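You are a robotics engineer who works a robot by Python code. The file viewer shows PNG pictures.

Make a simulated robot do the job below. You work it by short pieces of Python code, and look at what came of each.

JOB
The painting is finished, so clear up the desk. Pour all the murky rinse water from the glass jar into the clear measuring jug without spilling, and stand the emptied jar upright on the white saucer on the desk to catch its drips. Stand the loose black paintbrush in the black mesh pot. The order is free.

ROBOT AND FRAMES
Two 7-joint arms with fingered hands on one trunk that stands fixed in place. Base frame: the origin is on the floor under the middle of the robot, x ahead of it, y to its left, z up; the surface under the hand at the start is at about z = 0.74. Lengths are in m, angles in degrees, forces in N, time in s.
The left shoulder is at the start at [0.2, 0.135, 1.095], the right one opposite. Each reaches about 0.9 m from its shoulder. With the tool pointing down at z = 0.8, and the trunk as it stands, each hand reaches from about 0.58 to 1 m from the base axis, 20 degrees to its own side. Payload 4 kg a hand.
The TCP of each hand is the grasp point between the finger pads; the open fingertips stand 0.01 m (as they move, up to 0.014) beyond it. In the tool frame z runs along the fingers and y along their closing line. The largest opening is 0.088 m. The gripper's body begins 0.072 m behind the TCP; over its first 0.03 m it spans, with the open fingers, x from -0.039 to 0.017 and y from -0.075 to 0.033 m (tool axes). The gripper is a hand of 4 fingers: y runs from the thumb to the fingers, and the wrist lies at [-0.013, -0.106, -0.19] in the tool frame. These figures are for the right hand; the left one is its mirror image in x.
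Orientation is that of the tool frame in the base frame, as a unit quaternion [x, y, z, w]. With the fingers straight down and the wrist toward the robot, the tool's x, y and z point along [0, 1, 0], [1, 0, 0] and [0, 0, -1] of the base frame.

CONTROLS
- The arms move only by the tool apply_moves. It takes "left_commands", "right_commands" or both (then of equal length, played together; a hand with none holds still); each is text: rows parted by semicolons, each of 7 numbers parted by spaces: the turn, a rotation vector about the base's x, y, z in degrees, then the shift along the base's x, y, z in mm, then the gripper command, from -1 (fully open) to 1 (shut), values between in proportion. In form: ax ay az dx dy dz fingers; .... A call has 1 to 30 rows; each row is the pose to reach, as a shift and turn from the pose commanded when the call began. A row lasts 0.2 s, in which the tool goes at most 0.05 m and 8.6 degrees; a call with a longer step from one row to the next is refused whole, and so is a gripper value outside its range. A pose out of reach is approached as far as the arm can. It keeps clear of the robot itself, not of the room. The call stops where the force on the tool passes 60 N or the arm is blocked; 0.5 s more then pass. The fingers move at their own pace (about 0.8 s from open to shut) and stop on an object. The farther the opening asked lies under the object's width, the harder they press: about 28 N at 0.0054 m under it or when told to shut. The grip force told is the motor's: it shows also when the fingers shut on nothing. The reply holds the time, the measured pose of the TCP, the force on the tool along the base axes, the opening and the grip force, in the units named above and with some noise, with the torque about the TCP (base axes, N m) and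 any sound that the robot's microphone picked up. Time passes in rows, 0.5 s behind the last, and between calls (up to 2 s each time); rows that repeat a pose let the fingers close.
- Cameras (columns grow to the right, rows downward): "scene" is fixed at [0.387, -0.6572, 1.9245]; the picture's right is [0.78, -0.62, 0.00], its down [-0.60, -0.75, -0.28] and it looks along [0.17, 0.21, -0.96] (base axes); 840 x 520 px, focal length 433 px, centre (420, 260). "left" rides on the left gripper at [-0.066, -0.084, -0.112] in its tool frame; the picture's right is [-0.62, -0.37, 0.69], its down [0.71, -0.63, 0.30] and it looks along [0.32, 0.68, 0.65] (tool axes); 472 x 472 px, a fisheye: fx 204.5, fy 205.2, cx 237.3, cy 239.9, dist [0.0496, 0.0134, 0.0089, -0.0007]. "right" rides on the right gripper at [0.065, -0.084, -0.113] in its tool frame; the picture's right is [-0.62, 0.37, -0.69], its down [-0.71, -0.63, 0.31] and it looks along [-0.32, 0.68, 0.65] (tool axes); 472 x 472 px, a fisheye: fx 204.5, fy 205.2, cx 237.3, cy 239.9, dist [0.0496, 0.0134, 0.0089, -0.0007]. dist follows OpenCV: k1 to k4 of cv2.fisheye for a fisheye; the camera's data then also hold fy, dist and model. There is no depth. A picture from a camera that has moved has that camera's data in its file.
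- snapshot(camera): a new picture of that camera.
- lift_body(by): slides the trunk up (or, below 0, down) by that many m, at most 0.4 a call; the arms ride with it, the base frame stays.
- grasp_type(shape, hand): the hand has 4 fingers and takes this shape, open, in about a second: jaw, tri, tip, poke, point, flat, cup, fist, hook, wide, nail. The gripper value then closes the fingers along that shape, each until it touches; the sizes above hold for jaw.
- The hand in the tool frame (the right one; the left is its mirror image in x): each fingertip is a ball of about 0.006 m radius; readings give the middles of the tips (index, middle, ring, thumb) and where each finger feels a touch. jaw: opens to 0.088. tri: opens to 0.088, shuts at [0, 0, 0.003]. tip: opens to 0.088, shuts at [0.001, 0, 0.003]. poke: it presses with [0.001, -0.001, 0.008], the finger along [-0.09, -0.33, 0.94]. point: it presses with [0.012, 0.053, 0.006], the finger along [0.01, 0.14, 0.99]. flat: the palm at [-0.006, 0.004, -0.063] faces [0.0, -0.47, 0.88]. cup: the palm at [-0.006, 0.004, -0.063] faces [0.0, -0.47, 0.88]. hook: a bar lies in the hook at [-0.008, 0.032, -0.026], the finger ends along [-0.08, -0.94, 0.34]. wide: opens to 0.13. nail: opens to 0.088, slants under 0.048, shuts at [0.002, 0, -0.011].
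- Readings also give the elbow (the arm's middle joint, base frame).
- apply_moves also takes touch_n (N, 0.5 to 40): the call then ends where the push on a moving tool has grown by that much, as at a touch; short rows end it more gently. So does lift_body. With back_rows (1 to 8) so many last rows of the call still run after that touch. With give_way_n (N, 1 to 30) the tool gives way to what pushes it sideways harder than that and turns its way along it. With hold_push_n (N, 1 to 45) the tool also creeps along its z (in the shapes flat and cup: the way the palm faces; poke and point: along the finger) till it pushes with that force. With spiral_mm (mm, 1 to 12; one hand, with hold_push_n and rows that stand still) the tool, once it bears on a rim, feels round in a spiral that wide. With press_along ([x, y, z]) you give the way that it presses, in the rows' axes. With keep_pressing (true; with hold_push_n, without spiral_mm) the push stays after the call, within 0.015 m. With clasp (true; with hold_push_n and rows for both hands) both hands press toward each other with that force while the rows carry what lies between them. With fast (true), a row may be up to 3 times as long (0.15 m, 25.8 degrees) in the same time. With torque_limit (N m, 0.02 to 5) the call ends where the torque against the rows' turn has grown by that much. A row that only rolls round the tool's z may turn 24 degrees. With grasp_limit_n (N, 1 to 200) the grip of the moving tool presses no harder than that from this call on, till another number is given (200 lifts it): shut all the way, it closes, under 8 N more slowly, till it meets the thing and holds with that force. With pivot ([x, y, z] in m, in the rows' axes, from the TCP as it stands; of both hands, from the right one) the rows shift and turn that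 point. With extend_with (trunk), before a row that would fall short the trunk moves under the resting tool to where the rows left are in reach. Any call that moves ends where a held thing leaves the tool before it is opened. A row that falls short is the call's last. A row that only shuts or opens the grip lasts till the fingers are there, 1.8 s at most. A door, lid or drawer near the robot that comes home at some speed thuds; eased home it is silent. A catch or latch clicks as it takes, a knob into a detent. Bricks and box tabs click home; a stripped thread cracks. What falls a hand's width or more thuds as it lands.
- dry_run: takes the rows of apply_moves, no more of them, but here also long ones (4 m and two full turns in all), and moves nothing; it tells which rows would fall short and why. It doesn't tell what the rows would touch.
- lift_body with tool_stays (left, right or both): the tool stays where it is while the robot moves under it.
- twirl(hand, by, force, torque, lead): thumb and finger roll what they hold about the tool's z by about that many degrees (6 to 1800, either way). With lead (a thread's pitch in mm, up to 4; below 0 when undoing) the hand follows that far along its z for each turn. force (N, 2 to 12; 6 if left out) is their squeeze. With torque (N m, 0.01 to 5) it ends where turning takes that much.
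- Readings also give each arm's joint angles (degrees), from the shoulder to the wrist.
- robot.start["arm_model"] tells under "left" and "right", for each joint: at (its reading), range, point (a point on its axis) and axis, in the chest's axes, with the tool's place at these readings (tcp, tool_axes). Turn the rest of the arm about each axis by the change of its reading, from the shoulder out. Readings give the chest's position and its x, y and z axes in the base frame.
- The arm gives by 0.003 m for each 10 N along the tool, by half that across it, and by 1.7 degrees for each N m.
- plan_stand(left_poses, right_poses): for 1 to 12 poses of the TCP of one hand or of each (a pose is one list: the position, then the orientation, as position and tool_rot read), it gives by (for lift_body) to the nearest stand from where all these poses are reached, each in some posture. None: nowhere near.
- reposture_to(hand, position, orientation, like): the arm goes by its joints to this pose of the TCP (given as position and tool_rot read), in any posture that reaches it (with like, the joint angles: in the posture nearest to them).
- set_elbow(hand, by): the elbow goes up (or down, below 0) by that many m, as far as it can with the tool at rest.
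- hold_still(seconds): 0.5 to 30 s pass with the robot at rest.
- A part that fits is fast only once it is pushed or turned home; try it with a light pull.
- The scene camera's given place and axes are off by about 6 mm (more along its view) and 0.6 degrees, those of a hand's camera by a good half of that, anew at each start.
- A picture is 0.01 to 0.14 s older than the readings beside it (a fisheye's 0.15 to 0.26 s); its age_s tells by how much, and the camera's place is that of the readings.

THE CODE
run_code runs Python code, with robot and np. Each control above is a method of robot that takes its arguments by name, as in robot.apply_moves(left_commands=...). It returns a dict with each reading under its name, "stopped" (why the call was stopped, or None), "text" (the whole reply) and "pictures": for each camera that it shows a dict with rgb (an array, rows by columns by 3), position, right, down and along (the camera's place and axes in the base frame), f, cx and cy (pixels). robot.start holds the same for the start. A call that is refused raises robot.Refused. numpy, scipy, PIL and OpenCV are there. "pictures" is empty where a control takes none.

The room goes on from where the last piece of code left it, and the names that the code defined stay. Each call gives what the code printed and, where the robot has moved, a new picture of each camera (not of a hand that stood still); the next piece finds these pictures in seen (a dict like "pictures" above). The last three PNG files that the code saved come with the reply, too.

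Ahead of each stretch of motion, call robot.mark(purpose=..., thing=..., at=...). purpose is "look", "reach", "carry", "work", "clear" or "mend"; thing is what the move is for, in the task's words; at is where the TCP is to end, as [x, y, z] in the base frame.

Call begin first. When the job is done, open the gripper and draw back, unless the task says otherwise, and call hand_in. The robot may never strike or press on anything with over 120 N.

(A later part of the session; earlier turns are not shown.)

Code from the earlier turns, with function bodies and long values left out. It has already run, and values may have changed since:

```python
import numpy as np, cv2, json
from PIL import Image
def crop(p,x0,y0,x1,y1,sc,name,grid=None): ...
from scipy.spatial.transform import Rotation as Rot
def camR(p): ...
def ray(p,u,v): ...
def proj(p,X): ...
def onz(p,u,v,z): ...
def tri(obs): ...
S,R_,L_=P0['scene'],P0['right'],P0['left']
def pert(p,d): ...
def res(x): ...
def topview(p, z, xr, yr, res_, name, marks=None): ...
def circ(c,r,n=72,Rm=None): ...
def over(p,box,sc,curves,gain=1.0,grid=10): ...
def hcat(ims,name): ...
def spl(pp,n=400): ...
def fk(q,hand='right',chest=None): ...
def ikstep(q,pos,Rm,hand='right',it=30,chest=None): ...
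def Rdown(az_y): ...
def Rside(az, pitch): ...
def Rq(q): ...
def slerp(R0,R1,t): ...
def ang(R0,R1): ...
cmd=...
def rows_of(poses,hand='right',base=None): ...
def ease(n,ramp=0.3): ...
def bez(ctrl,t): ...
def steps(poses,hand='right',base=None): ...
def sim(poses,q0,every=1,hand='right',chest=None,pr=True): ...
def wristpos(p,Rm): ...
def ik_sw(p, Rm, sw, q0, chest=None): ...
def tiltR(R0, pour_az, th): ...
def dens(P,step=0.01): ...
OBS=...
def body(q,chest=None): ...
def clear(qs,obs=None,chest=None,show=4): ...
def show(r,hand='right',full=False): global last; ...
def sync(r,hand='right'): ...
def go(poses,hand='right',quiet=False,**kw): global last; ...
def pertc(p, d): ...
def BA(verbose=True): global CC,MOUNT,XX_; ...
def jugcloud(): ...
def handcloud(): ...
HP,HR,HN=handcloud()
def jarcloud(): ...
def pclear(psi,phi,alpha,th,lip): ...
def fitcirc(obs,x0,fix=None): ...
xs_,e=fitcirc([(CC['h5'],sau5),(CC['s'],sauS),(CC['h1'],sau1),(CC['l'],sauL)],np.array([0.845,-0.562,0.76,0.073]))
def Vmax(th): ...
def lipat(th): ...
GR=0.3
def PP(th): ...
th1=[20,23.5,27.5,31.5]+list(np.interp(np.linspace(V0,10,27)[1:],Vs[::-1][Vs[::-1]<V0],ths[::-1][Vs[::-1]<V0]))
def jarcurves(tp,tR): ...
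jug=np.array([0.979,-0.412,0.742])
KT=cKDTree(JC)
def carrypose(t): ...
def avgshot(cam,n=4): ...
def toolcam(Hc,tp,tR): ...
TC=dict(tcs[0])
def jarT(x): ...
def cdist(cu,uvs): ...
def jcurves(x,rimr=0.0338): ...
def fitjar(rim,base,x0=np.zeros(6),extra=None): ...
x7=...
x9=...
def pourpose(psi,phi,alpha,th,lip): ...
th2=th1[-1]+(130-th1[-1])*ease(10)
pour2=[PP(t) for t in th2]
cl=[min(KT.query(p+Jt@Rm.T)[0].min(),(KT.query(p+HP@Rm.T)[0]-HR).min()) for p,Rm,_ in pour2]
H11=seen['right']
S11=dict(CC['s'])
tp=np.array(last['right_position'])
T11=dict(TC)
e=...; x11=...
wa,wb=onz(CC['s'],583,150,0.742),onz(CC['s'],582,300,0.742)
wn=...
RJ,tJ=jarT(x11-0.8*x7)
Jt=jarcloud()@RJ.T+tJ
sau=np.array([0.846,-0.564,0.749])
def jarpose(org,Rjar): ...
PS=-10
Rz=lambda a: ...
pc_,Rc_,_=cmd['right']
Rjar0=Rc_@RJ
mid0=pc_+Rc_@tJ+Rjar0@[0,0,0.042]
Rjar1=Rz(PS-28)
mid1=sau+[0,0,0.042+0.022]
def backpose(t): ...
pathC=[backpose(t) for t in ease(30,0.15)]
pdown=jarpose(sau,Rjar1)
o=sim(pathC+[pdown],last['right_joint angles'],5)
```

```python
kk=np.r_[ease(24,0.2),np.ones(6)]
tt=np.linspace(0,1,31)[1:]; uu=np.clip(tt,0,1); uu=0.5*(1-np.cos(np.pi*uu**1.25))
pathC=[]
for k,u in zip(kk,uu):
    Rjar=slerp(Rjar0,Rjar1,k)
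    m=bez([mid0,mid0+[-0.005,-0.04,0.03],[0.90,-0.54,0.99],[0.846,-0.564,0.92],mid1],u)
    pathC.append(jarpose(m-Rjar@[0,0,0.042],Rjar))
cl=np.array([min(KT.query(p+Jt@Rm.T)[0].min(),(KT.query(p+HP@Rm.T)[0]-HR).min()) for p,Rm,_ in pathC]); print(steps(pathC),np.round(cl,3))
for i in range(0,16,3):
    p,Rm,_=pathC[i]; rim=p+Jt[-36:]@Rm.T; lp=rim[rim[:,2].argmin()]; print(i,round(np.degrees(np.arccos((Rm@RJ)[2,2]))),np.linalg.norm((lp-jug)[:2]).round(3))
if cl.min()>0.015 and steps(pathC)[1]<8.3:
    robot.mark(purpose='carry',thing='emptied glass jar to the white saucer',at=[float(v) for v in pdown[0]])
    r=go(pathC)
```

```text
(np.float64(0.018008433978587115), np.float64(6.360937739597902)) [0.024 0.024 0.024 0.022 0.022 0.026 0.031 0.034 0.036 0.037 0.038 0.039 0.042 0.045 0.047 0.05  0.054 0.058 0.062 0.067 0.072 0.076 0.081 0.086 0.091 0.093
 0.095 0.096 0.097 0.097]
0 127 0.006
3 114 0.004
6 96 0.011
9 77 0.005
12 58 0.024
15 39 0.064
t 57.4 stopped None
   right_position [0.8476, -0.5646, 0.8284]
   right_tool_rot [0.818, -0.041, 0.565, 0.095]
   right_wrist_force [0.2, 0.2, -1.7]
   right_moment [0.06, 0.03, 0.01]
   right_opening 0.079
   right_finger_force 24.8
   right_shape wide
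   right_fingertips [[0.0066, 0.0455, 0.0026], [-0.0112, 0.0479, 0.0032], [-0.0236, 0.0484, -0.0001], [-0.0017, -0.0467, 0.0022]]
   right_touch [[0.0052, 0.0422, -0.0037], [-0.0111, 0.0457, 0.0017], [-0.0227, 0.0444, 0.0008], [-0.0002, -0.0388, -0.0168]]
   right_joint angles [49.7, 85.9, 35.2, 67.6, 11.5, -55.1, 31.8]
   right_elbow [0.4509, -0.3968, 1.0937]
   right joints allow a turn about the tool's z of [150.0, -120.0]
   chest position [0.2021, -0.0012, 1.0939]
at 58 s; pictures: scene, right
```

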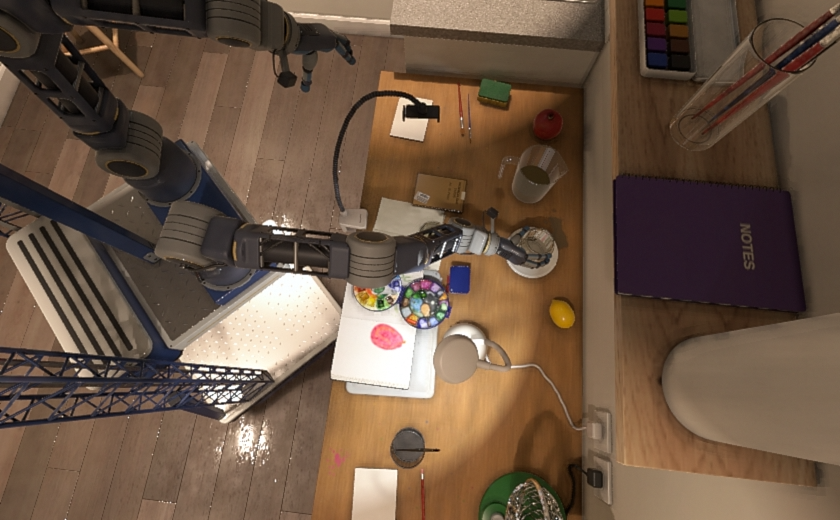

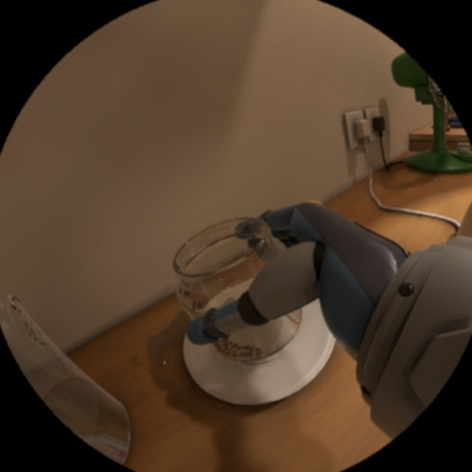

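```python
rH12=last; H12=seen['right']; H12c=pertc(H12,MOUNT[1]); S12=dict(CC['s']); S12['rgb']=seen['scene']['rgb']
tp=np.array(last['right_position']); tR=Rq(last['right_tool_rot'])
cv_=[circ(xs_[:3],xs_[3])]+[c[::10]@tR.T+tp for c in jcurves(x11)]
hcat([over(H12c,(135,200,345,415),4.5,cv_,gain=1.7),over(S12,(495,200,580,290),7,cv_,gain=1.3)],'a.png')
print(tp+tR@tJ,(tR@RJ)[:,2])
```

```text
[ 0.8454 -0.5646  0.7718] [ 0.0013 -0.0004  1.    ]
at 58 s; pictures: a.png
```

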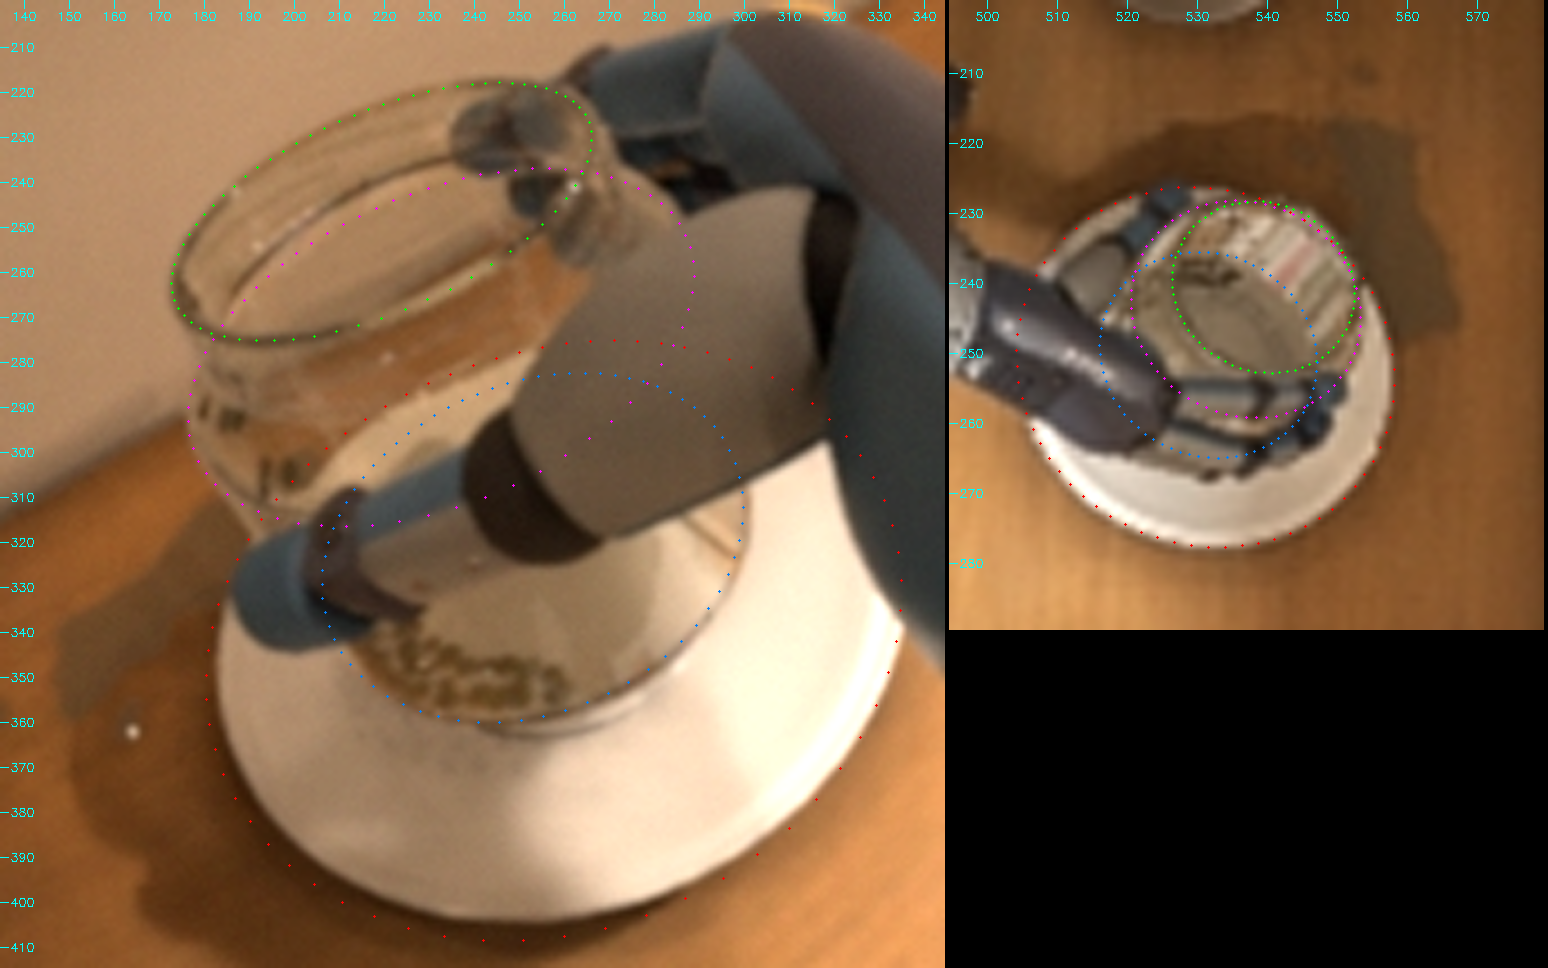

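```python
pa,Ra,_=cmd['right']; pa=pa.copy()
robot.mark(purpose='carry',thing='emptied glass jar to the white saucer',at=[float(v) for v in pdown[0]])
dz=[0.004,0.009,0.013,0.0165,0.0195,0.022,0.0245,0.027,0.0295,0.032]
r=go([(pa+[0.002*min(1,d/0.013),0,-d],Ra,GR) for d in dz],touch_n=2.5)
```

```text
t 59.8 stopped stopped in row 8 (right hand): the force on the tool changed by as much as was asked; the commanded pose now lies on the row's line, as far along as the tool got
   right_position [0.8502, -0.5649, 0.8075]
   right_tool_rot [0.819, -0.04, 0.565, 0.094]
   right_wrist_force [-0.2, -0.3, -1.8]
   right_moment [-0.02, 0.01, 0.03]
   right_opening 0.0786
   right_finger_force 24.9
   right_shape wide
   right_fingertips [[0.0066, 0.0455, 0.0026], [-0.0112, 0.0479, 0.0032], [-0.0236, 0.0484, -0.0001], [-0.0004, -0.0464, 0.0017]]
   right_touch [[0.0052, 0.0418, -0.0045], [-0.0106, 0.0452, 0.0018], [-0.0224, 0.0444, 0.001], [0.0009, -0.0397, -0.0158]]
   right_joint angles [48.5, 89.0, 34.6, 63.9, 10.4, -54.4, 32.7]
   right_elbow [0.4546, -0.3933, 1.0733]
   right joints allow a turn about the tool's z of [140.0, -100.0]
   chest position [0.2021, -0.0012, 1.0938]
   stopped in row 8 (right hand) the force on the tool changed by as much as was asked; the commanded pose now lies on the row's line, as far along as the tool got
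at 60 s; pictures: scene, right
```

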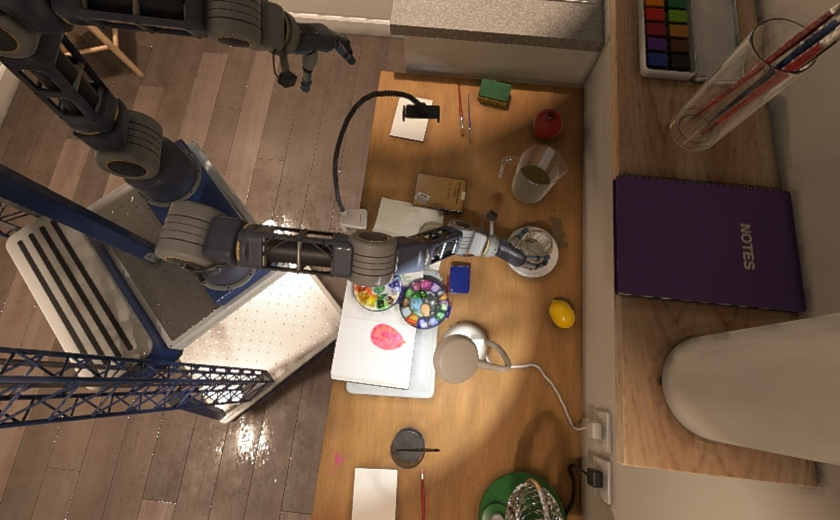

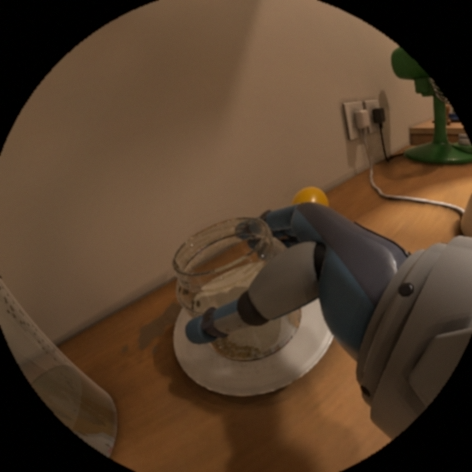

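```python
pa,Ra,_=cmd['right']; pa=pa.copy(); ps=pa-[0,0,0.0028]
r=go([(ps,Ra,GR)]*3,quiet=True); print(r['right_position'],r.get('right_mean force'))
CH=np.array(last['chest position'])
f_=np.array([Ra[0,2],Ra[1,2],0]); f_/=np.linalg.norm(f_)
pb=ps-f_*0.14+[0,0,0.09]
pathD=[(ps,Ra,-0.3),(ps,Ra,-0.5),(ps,Ra,-0.8),(ps,Ra,-1.0),(ps,Ra,-1.0)]+[(bez([ps,ps-f_*0.07+[0,0,0.022],pb],t),Ra,-1.0) for t in ease(9)]
o=sim(pathD,last['right_joint angles'],7); clear([a[0] for a in o],show=5)
if abs(r['right_mean force'][2])<6:
    robot.mark(purpose='clear',thing='glass jar',at=[float(v) for v in pb])
    r=go(pathD)
```

```text
[0.849, -0.564, 0.804] [-0.79, 0.28, -0.28]
6 [ 51.  87.  34.  71.   9. -58.  34.] err 0.0000 elbow [ 0.45 -0.4   1.08] wrist [ 0.67 -0.42  0.85]
13 [ 64.  68.  35. 107.   7. -71.  38.] err 0.0001 elbow [ 0.37 -0.44  1.2 ] wrist [ 0.55 -0.39  0.94]
[('tin', (0.011, 'wrist', 0)), ('desk', (0.024, 'wrist', 0)), ('pal', (0.034, 'wrist', 8)), ('lamphead', (0.106, 'elbow', 9)), ('lampneck', (0.126, 'hand', 13))]
t 65.6 stopped None
   right_position [0.7125, -0.5343, 0.8948]
   right_tool_rot [0.819, -0.041, 0.565, 0.095]
   right_wrist_force [0.4, -0.1, 0.2]
   right_moment [0.04, 0.02, 0.0]
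   right_opening 0.1298
   right_finger_force 0.1
   right_shape wide
   right_fingertips [[0.0048, 0.0707, -0.0116], [-0.009, 0.0706, -0.0104], [-0.023, 0.0712, -0.0136], [-0.0003, -0.0716, -0.0136]]
   right_joint angles [64.1, 68.1, 35.2, 107.7, 7.2, -71.7, 38.6]
   right_elbow [0.3724, -0.4344, 1.2013]
   right joints allow a turn about the tool's z of [220.0, -350.0]
   chest position [0.2019, -0.0012, 1.0934]
at 66 s; pictures: scene, right
```

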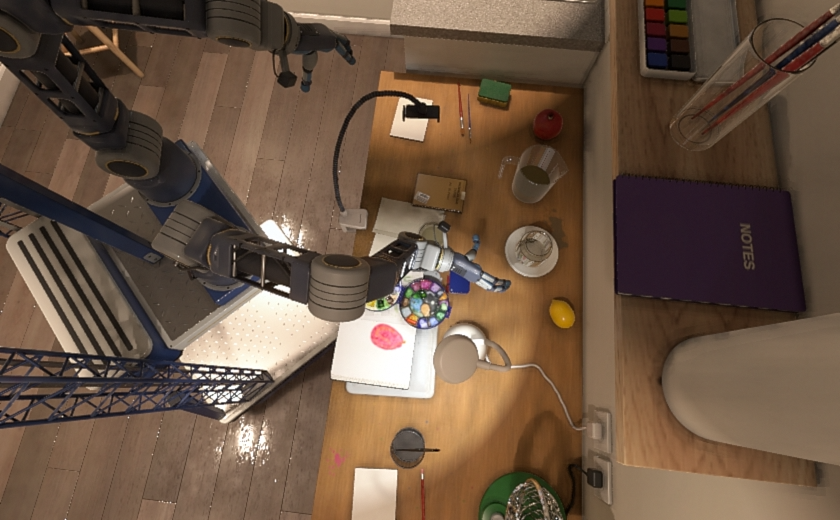

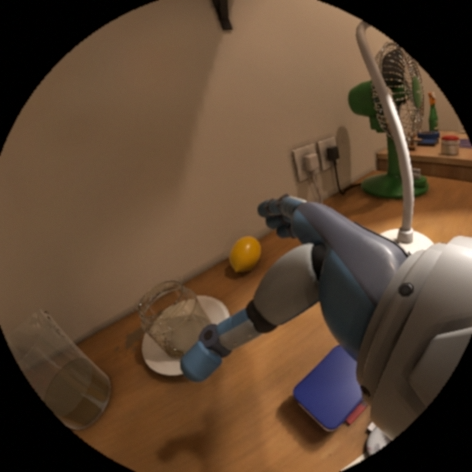

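```python
SF=avgshot('scene',5); HF=avgshot('right',4)
cv_=[circ([0.847,-0.564,0.749+0.084],0.034),circ([0.847,-0.564,0.7545],0.043)]
lev=[circ([jug[0],jug[1],z],0.044+0.01*(z-0.742)/0.145) for z in (0.792,)]
hcat([over(SF,(490,135,595,290),6,cv_+lev,gain=1.5),over(HF,(0,260,250,440),3.6,cv_+lev,gain=1.7)],'a.png')
S0=dict(CC['s']); 
a=np.array(S['rgb']).astype(float); b=SF['rgb']
hcat([np.clip(cv2.resize(a[60:520,300:620],None,fx=2.2,fy=2.2),0,255).astype(np.uint8),np.clip(cv2.resize(b[60:520,300:620],None,fx=2.2,fy=2.2),0,255).astype(np.uint8)],'b.png')
poly=np.array([onz(CC['s'],*uv,0.742)[:2] for uv in [(549,216),(561,218),(561.5,230),(566,237),(567.5,246),(558,248),(552,234),(553,226),(549,221)]])
print('puddle cm2',cv2.contourArea((poly*100).astype(np.float32)),poly.mean(0))
print('sponge',tri([(CC['s'],494.5,90),(CC['l'],275,203.5),(CC['r'],165.5,118)]))
hcat([over(SF,(385,420,450,475),10,[]),over(SF,(465,65,525,120),10,[],gain=1.4)],'c.png')
```

```text
puddle cm2 28.96728761451959 [ 0.9552 -0.5646]
sponge (array([ 1.1079, -0.1061,  0.771 ]), [[-0.6, 0.6], [-0.9, -0.3], [0.1, 0.4]])
at 66 s; pictures: a.png, b.png, c.png
```

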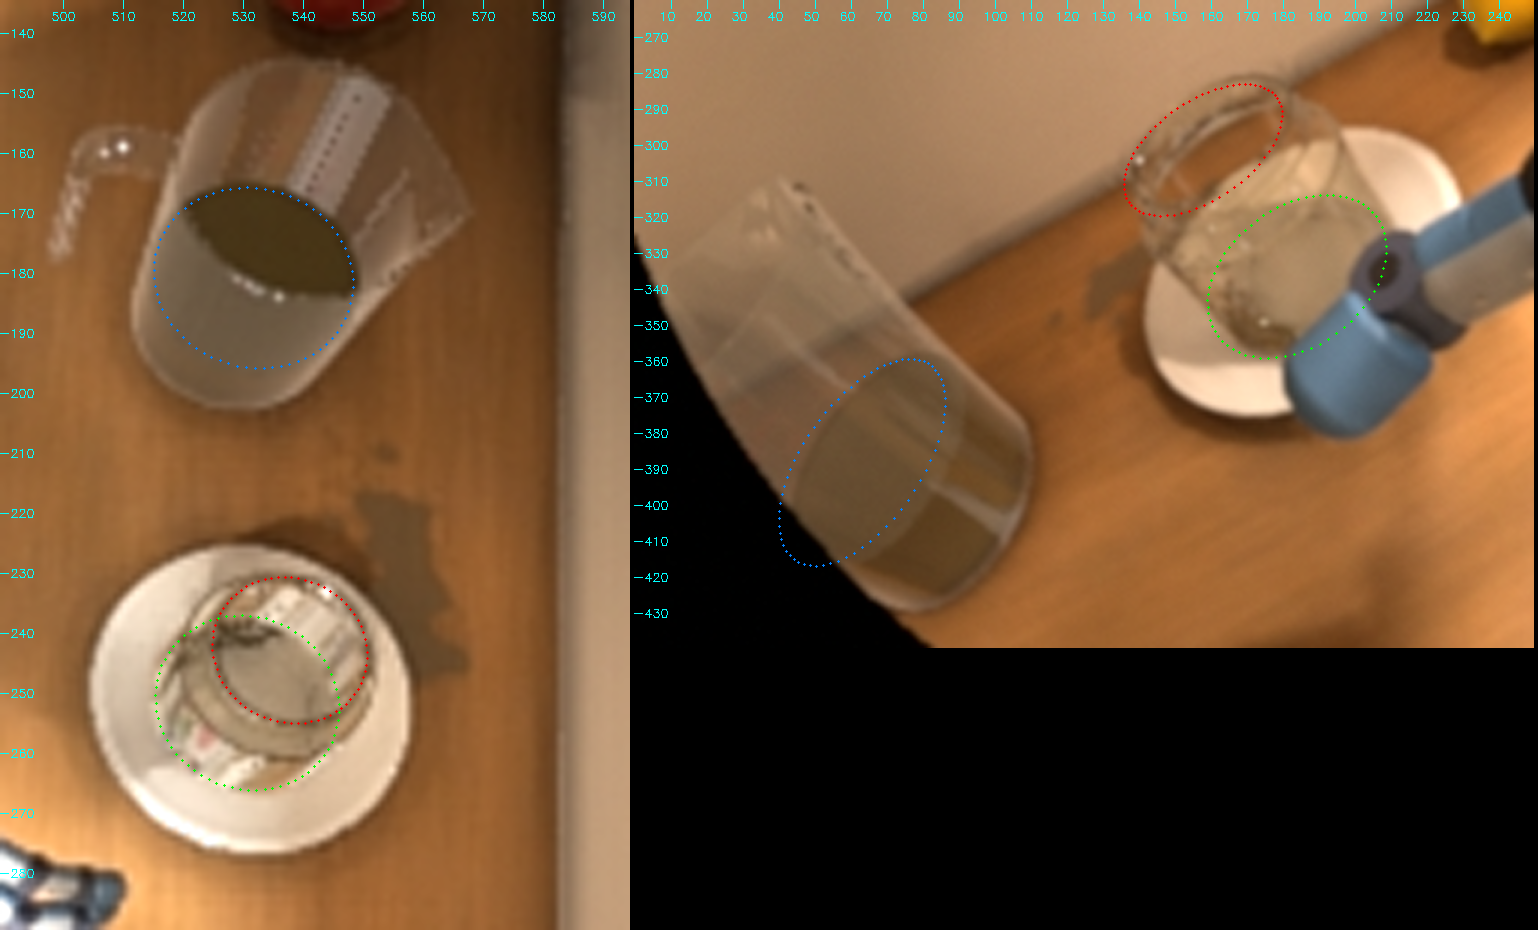

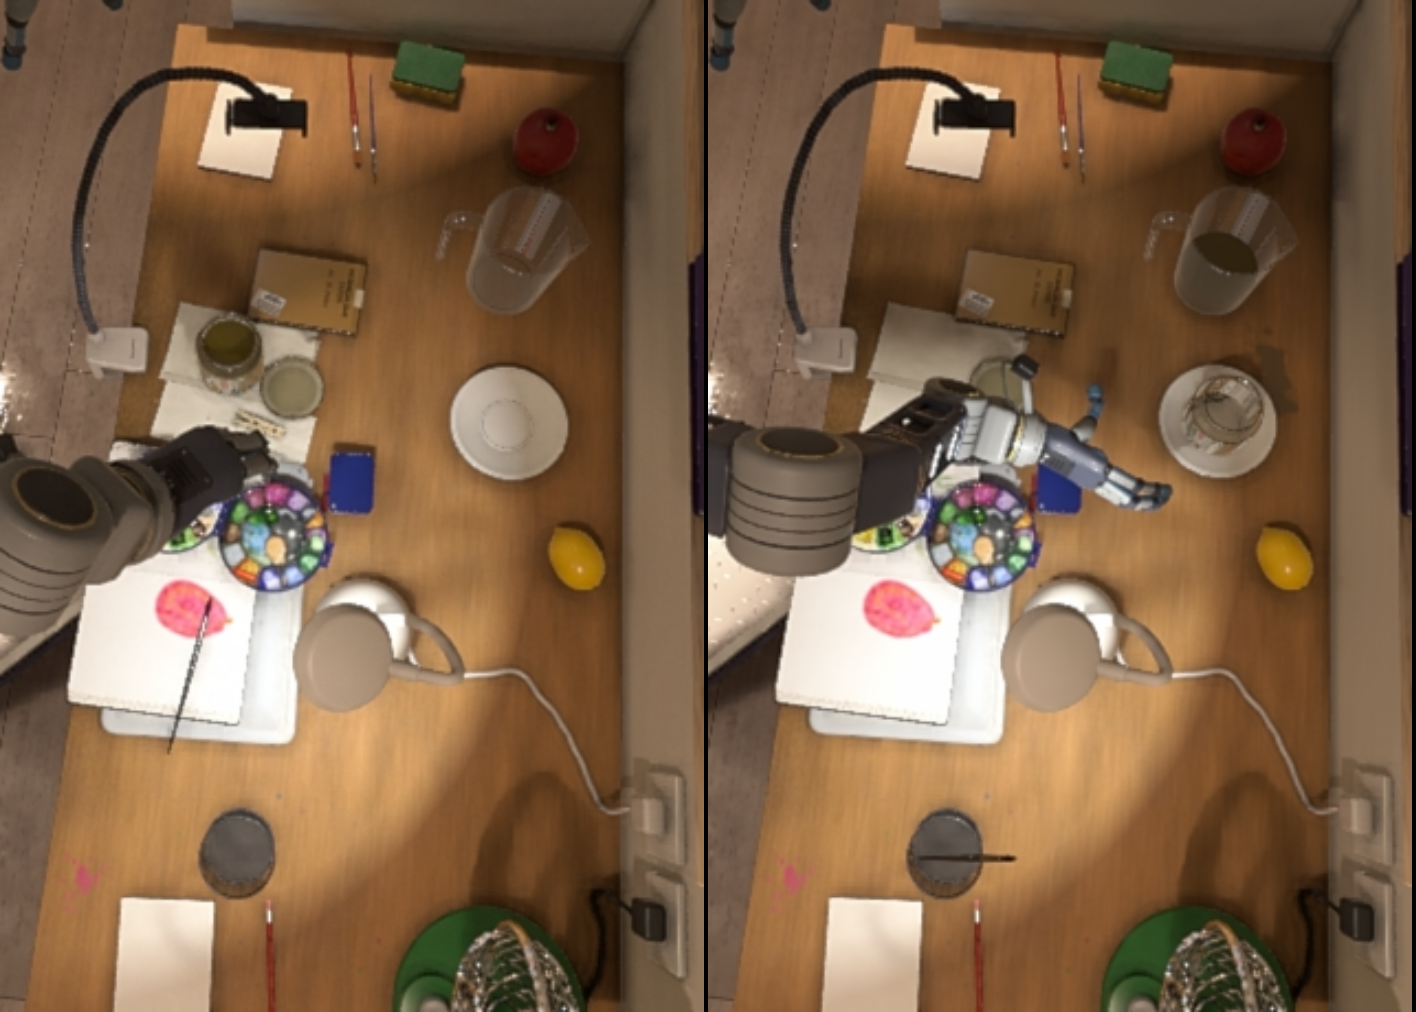

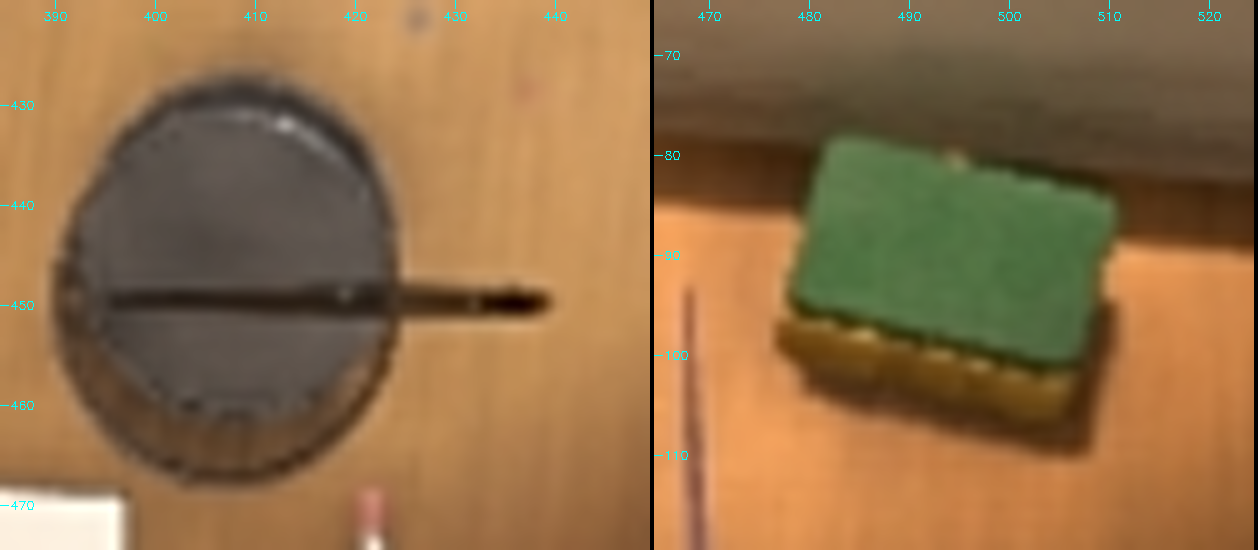

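```python
sp=[1.108,-0.106,0.765]
def pose(p,Rm): return [float(v) for v in list(p)+list(Rot.from_matrix(Rm).as_quat())]
for name,Rm in [('down',Rdown(45)),('down0',Rdown(0)),('slant60',Rside(44,60)),('slant30',Rside(44,30)),('slant15',Rside(35,15))]:
    try:
        r_=robot.plan_stand(right_poses=[pose(sp,Rm)]); print('right',name,r_['text'] if isinstance(r_,dict) else r_)
    except Exception as e: print(name,e)
try:
    r_=robot.plan_stand(left_poses=[pose(sp,Rdown(45))]); print('left',r_['text'] if isinstance(r_,dict) else r_)
except Exception as e: print(e)
```

```text
right down by: None
right down0 by: None
right slant60 by: None
right slant30 by: None
right slant15 by: None
left by: None
at 66 s; pictures: scene
```

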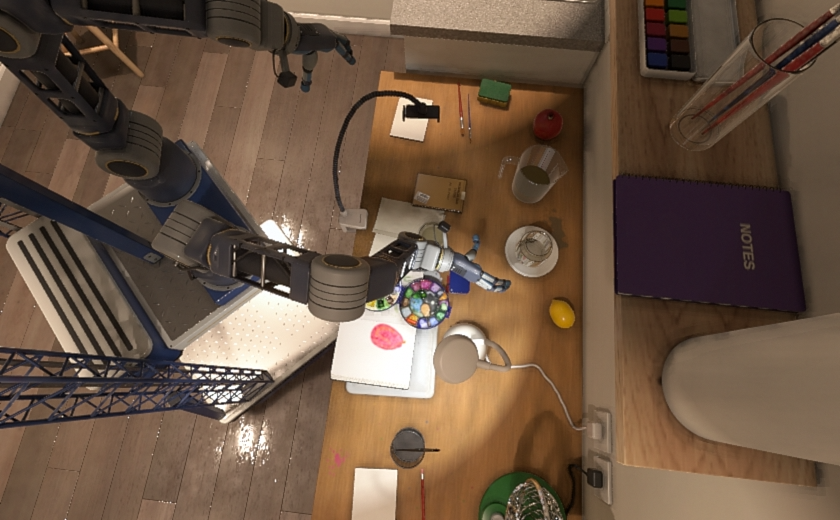

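Request:
hand_in()

```text
Handed in.
```

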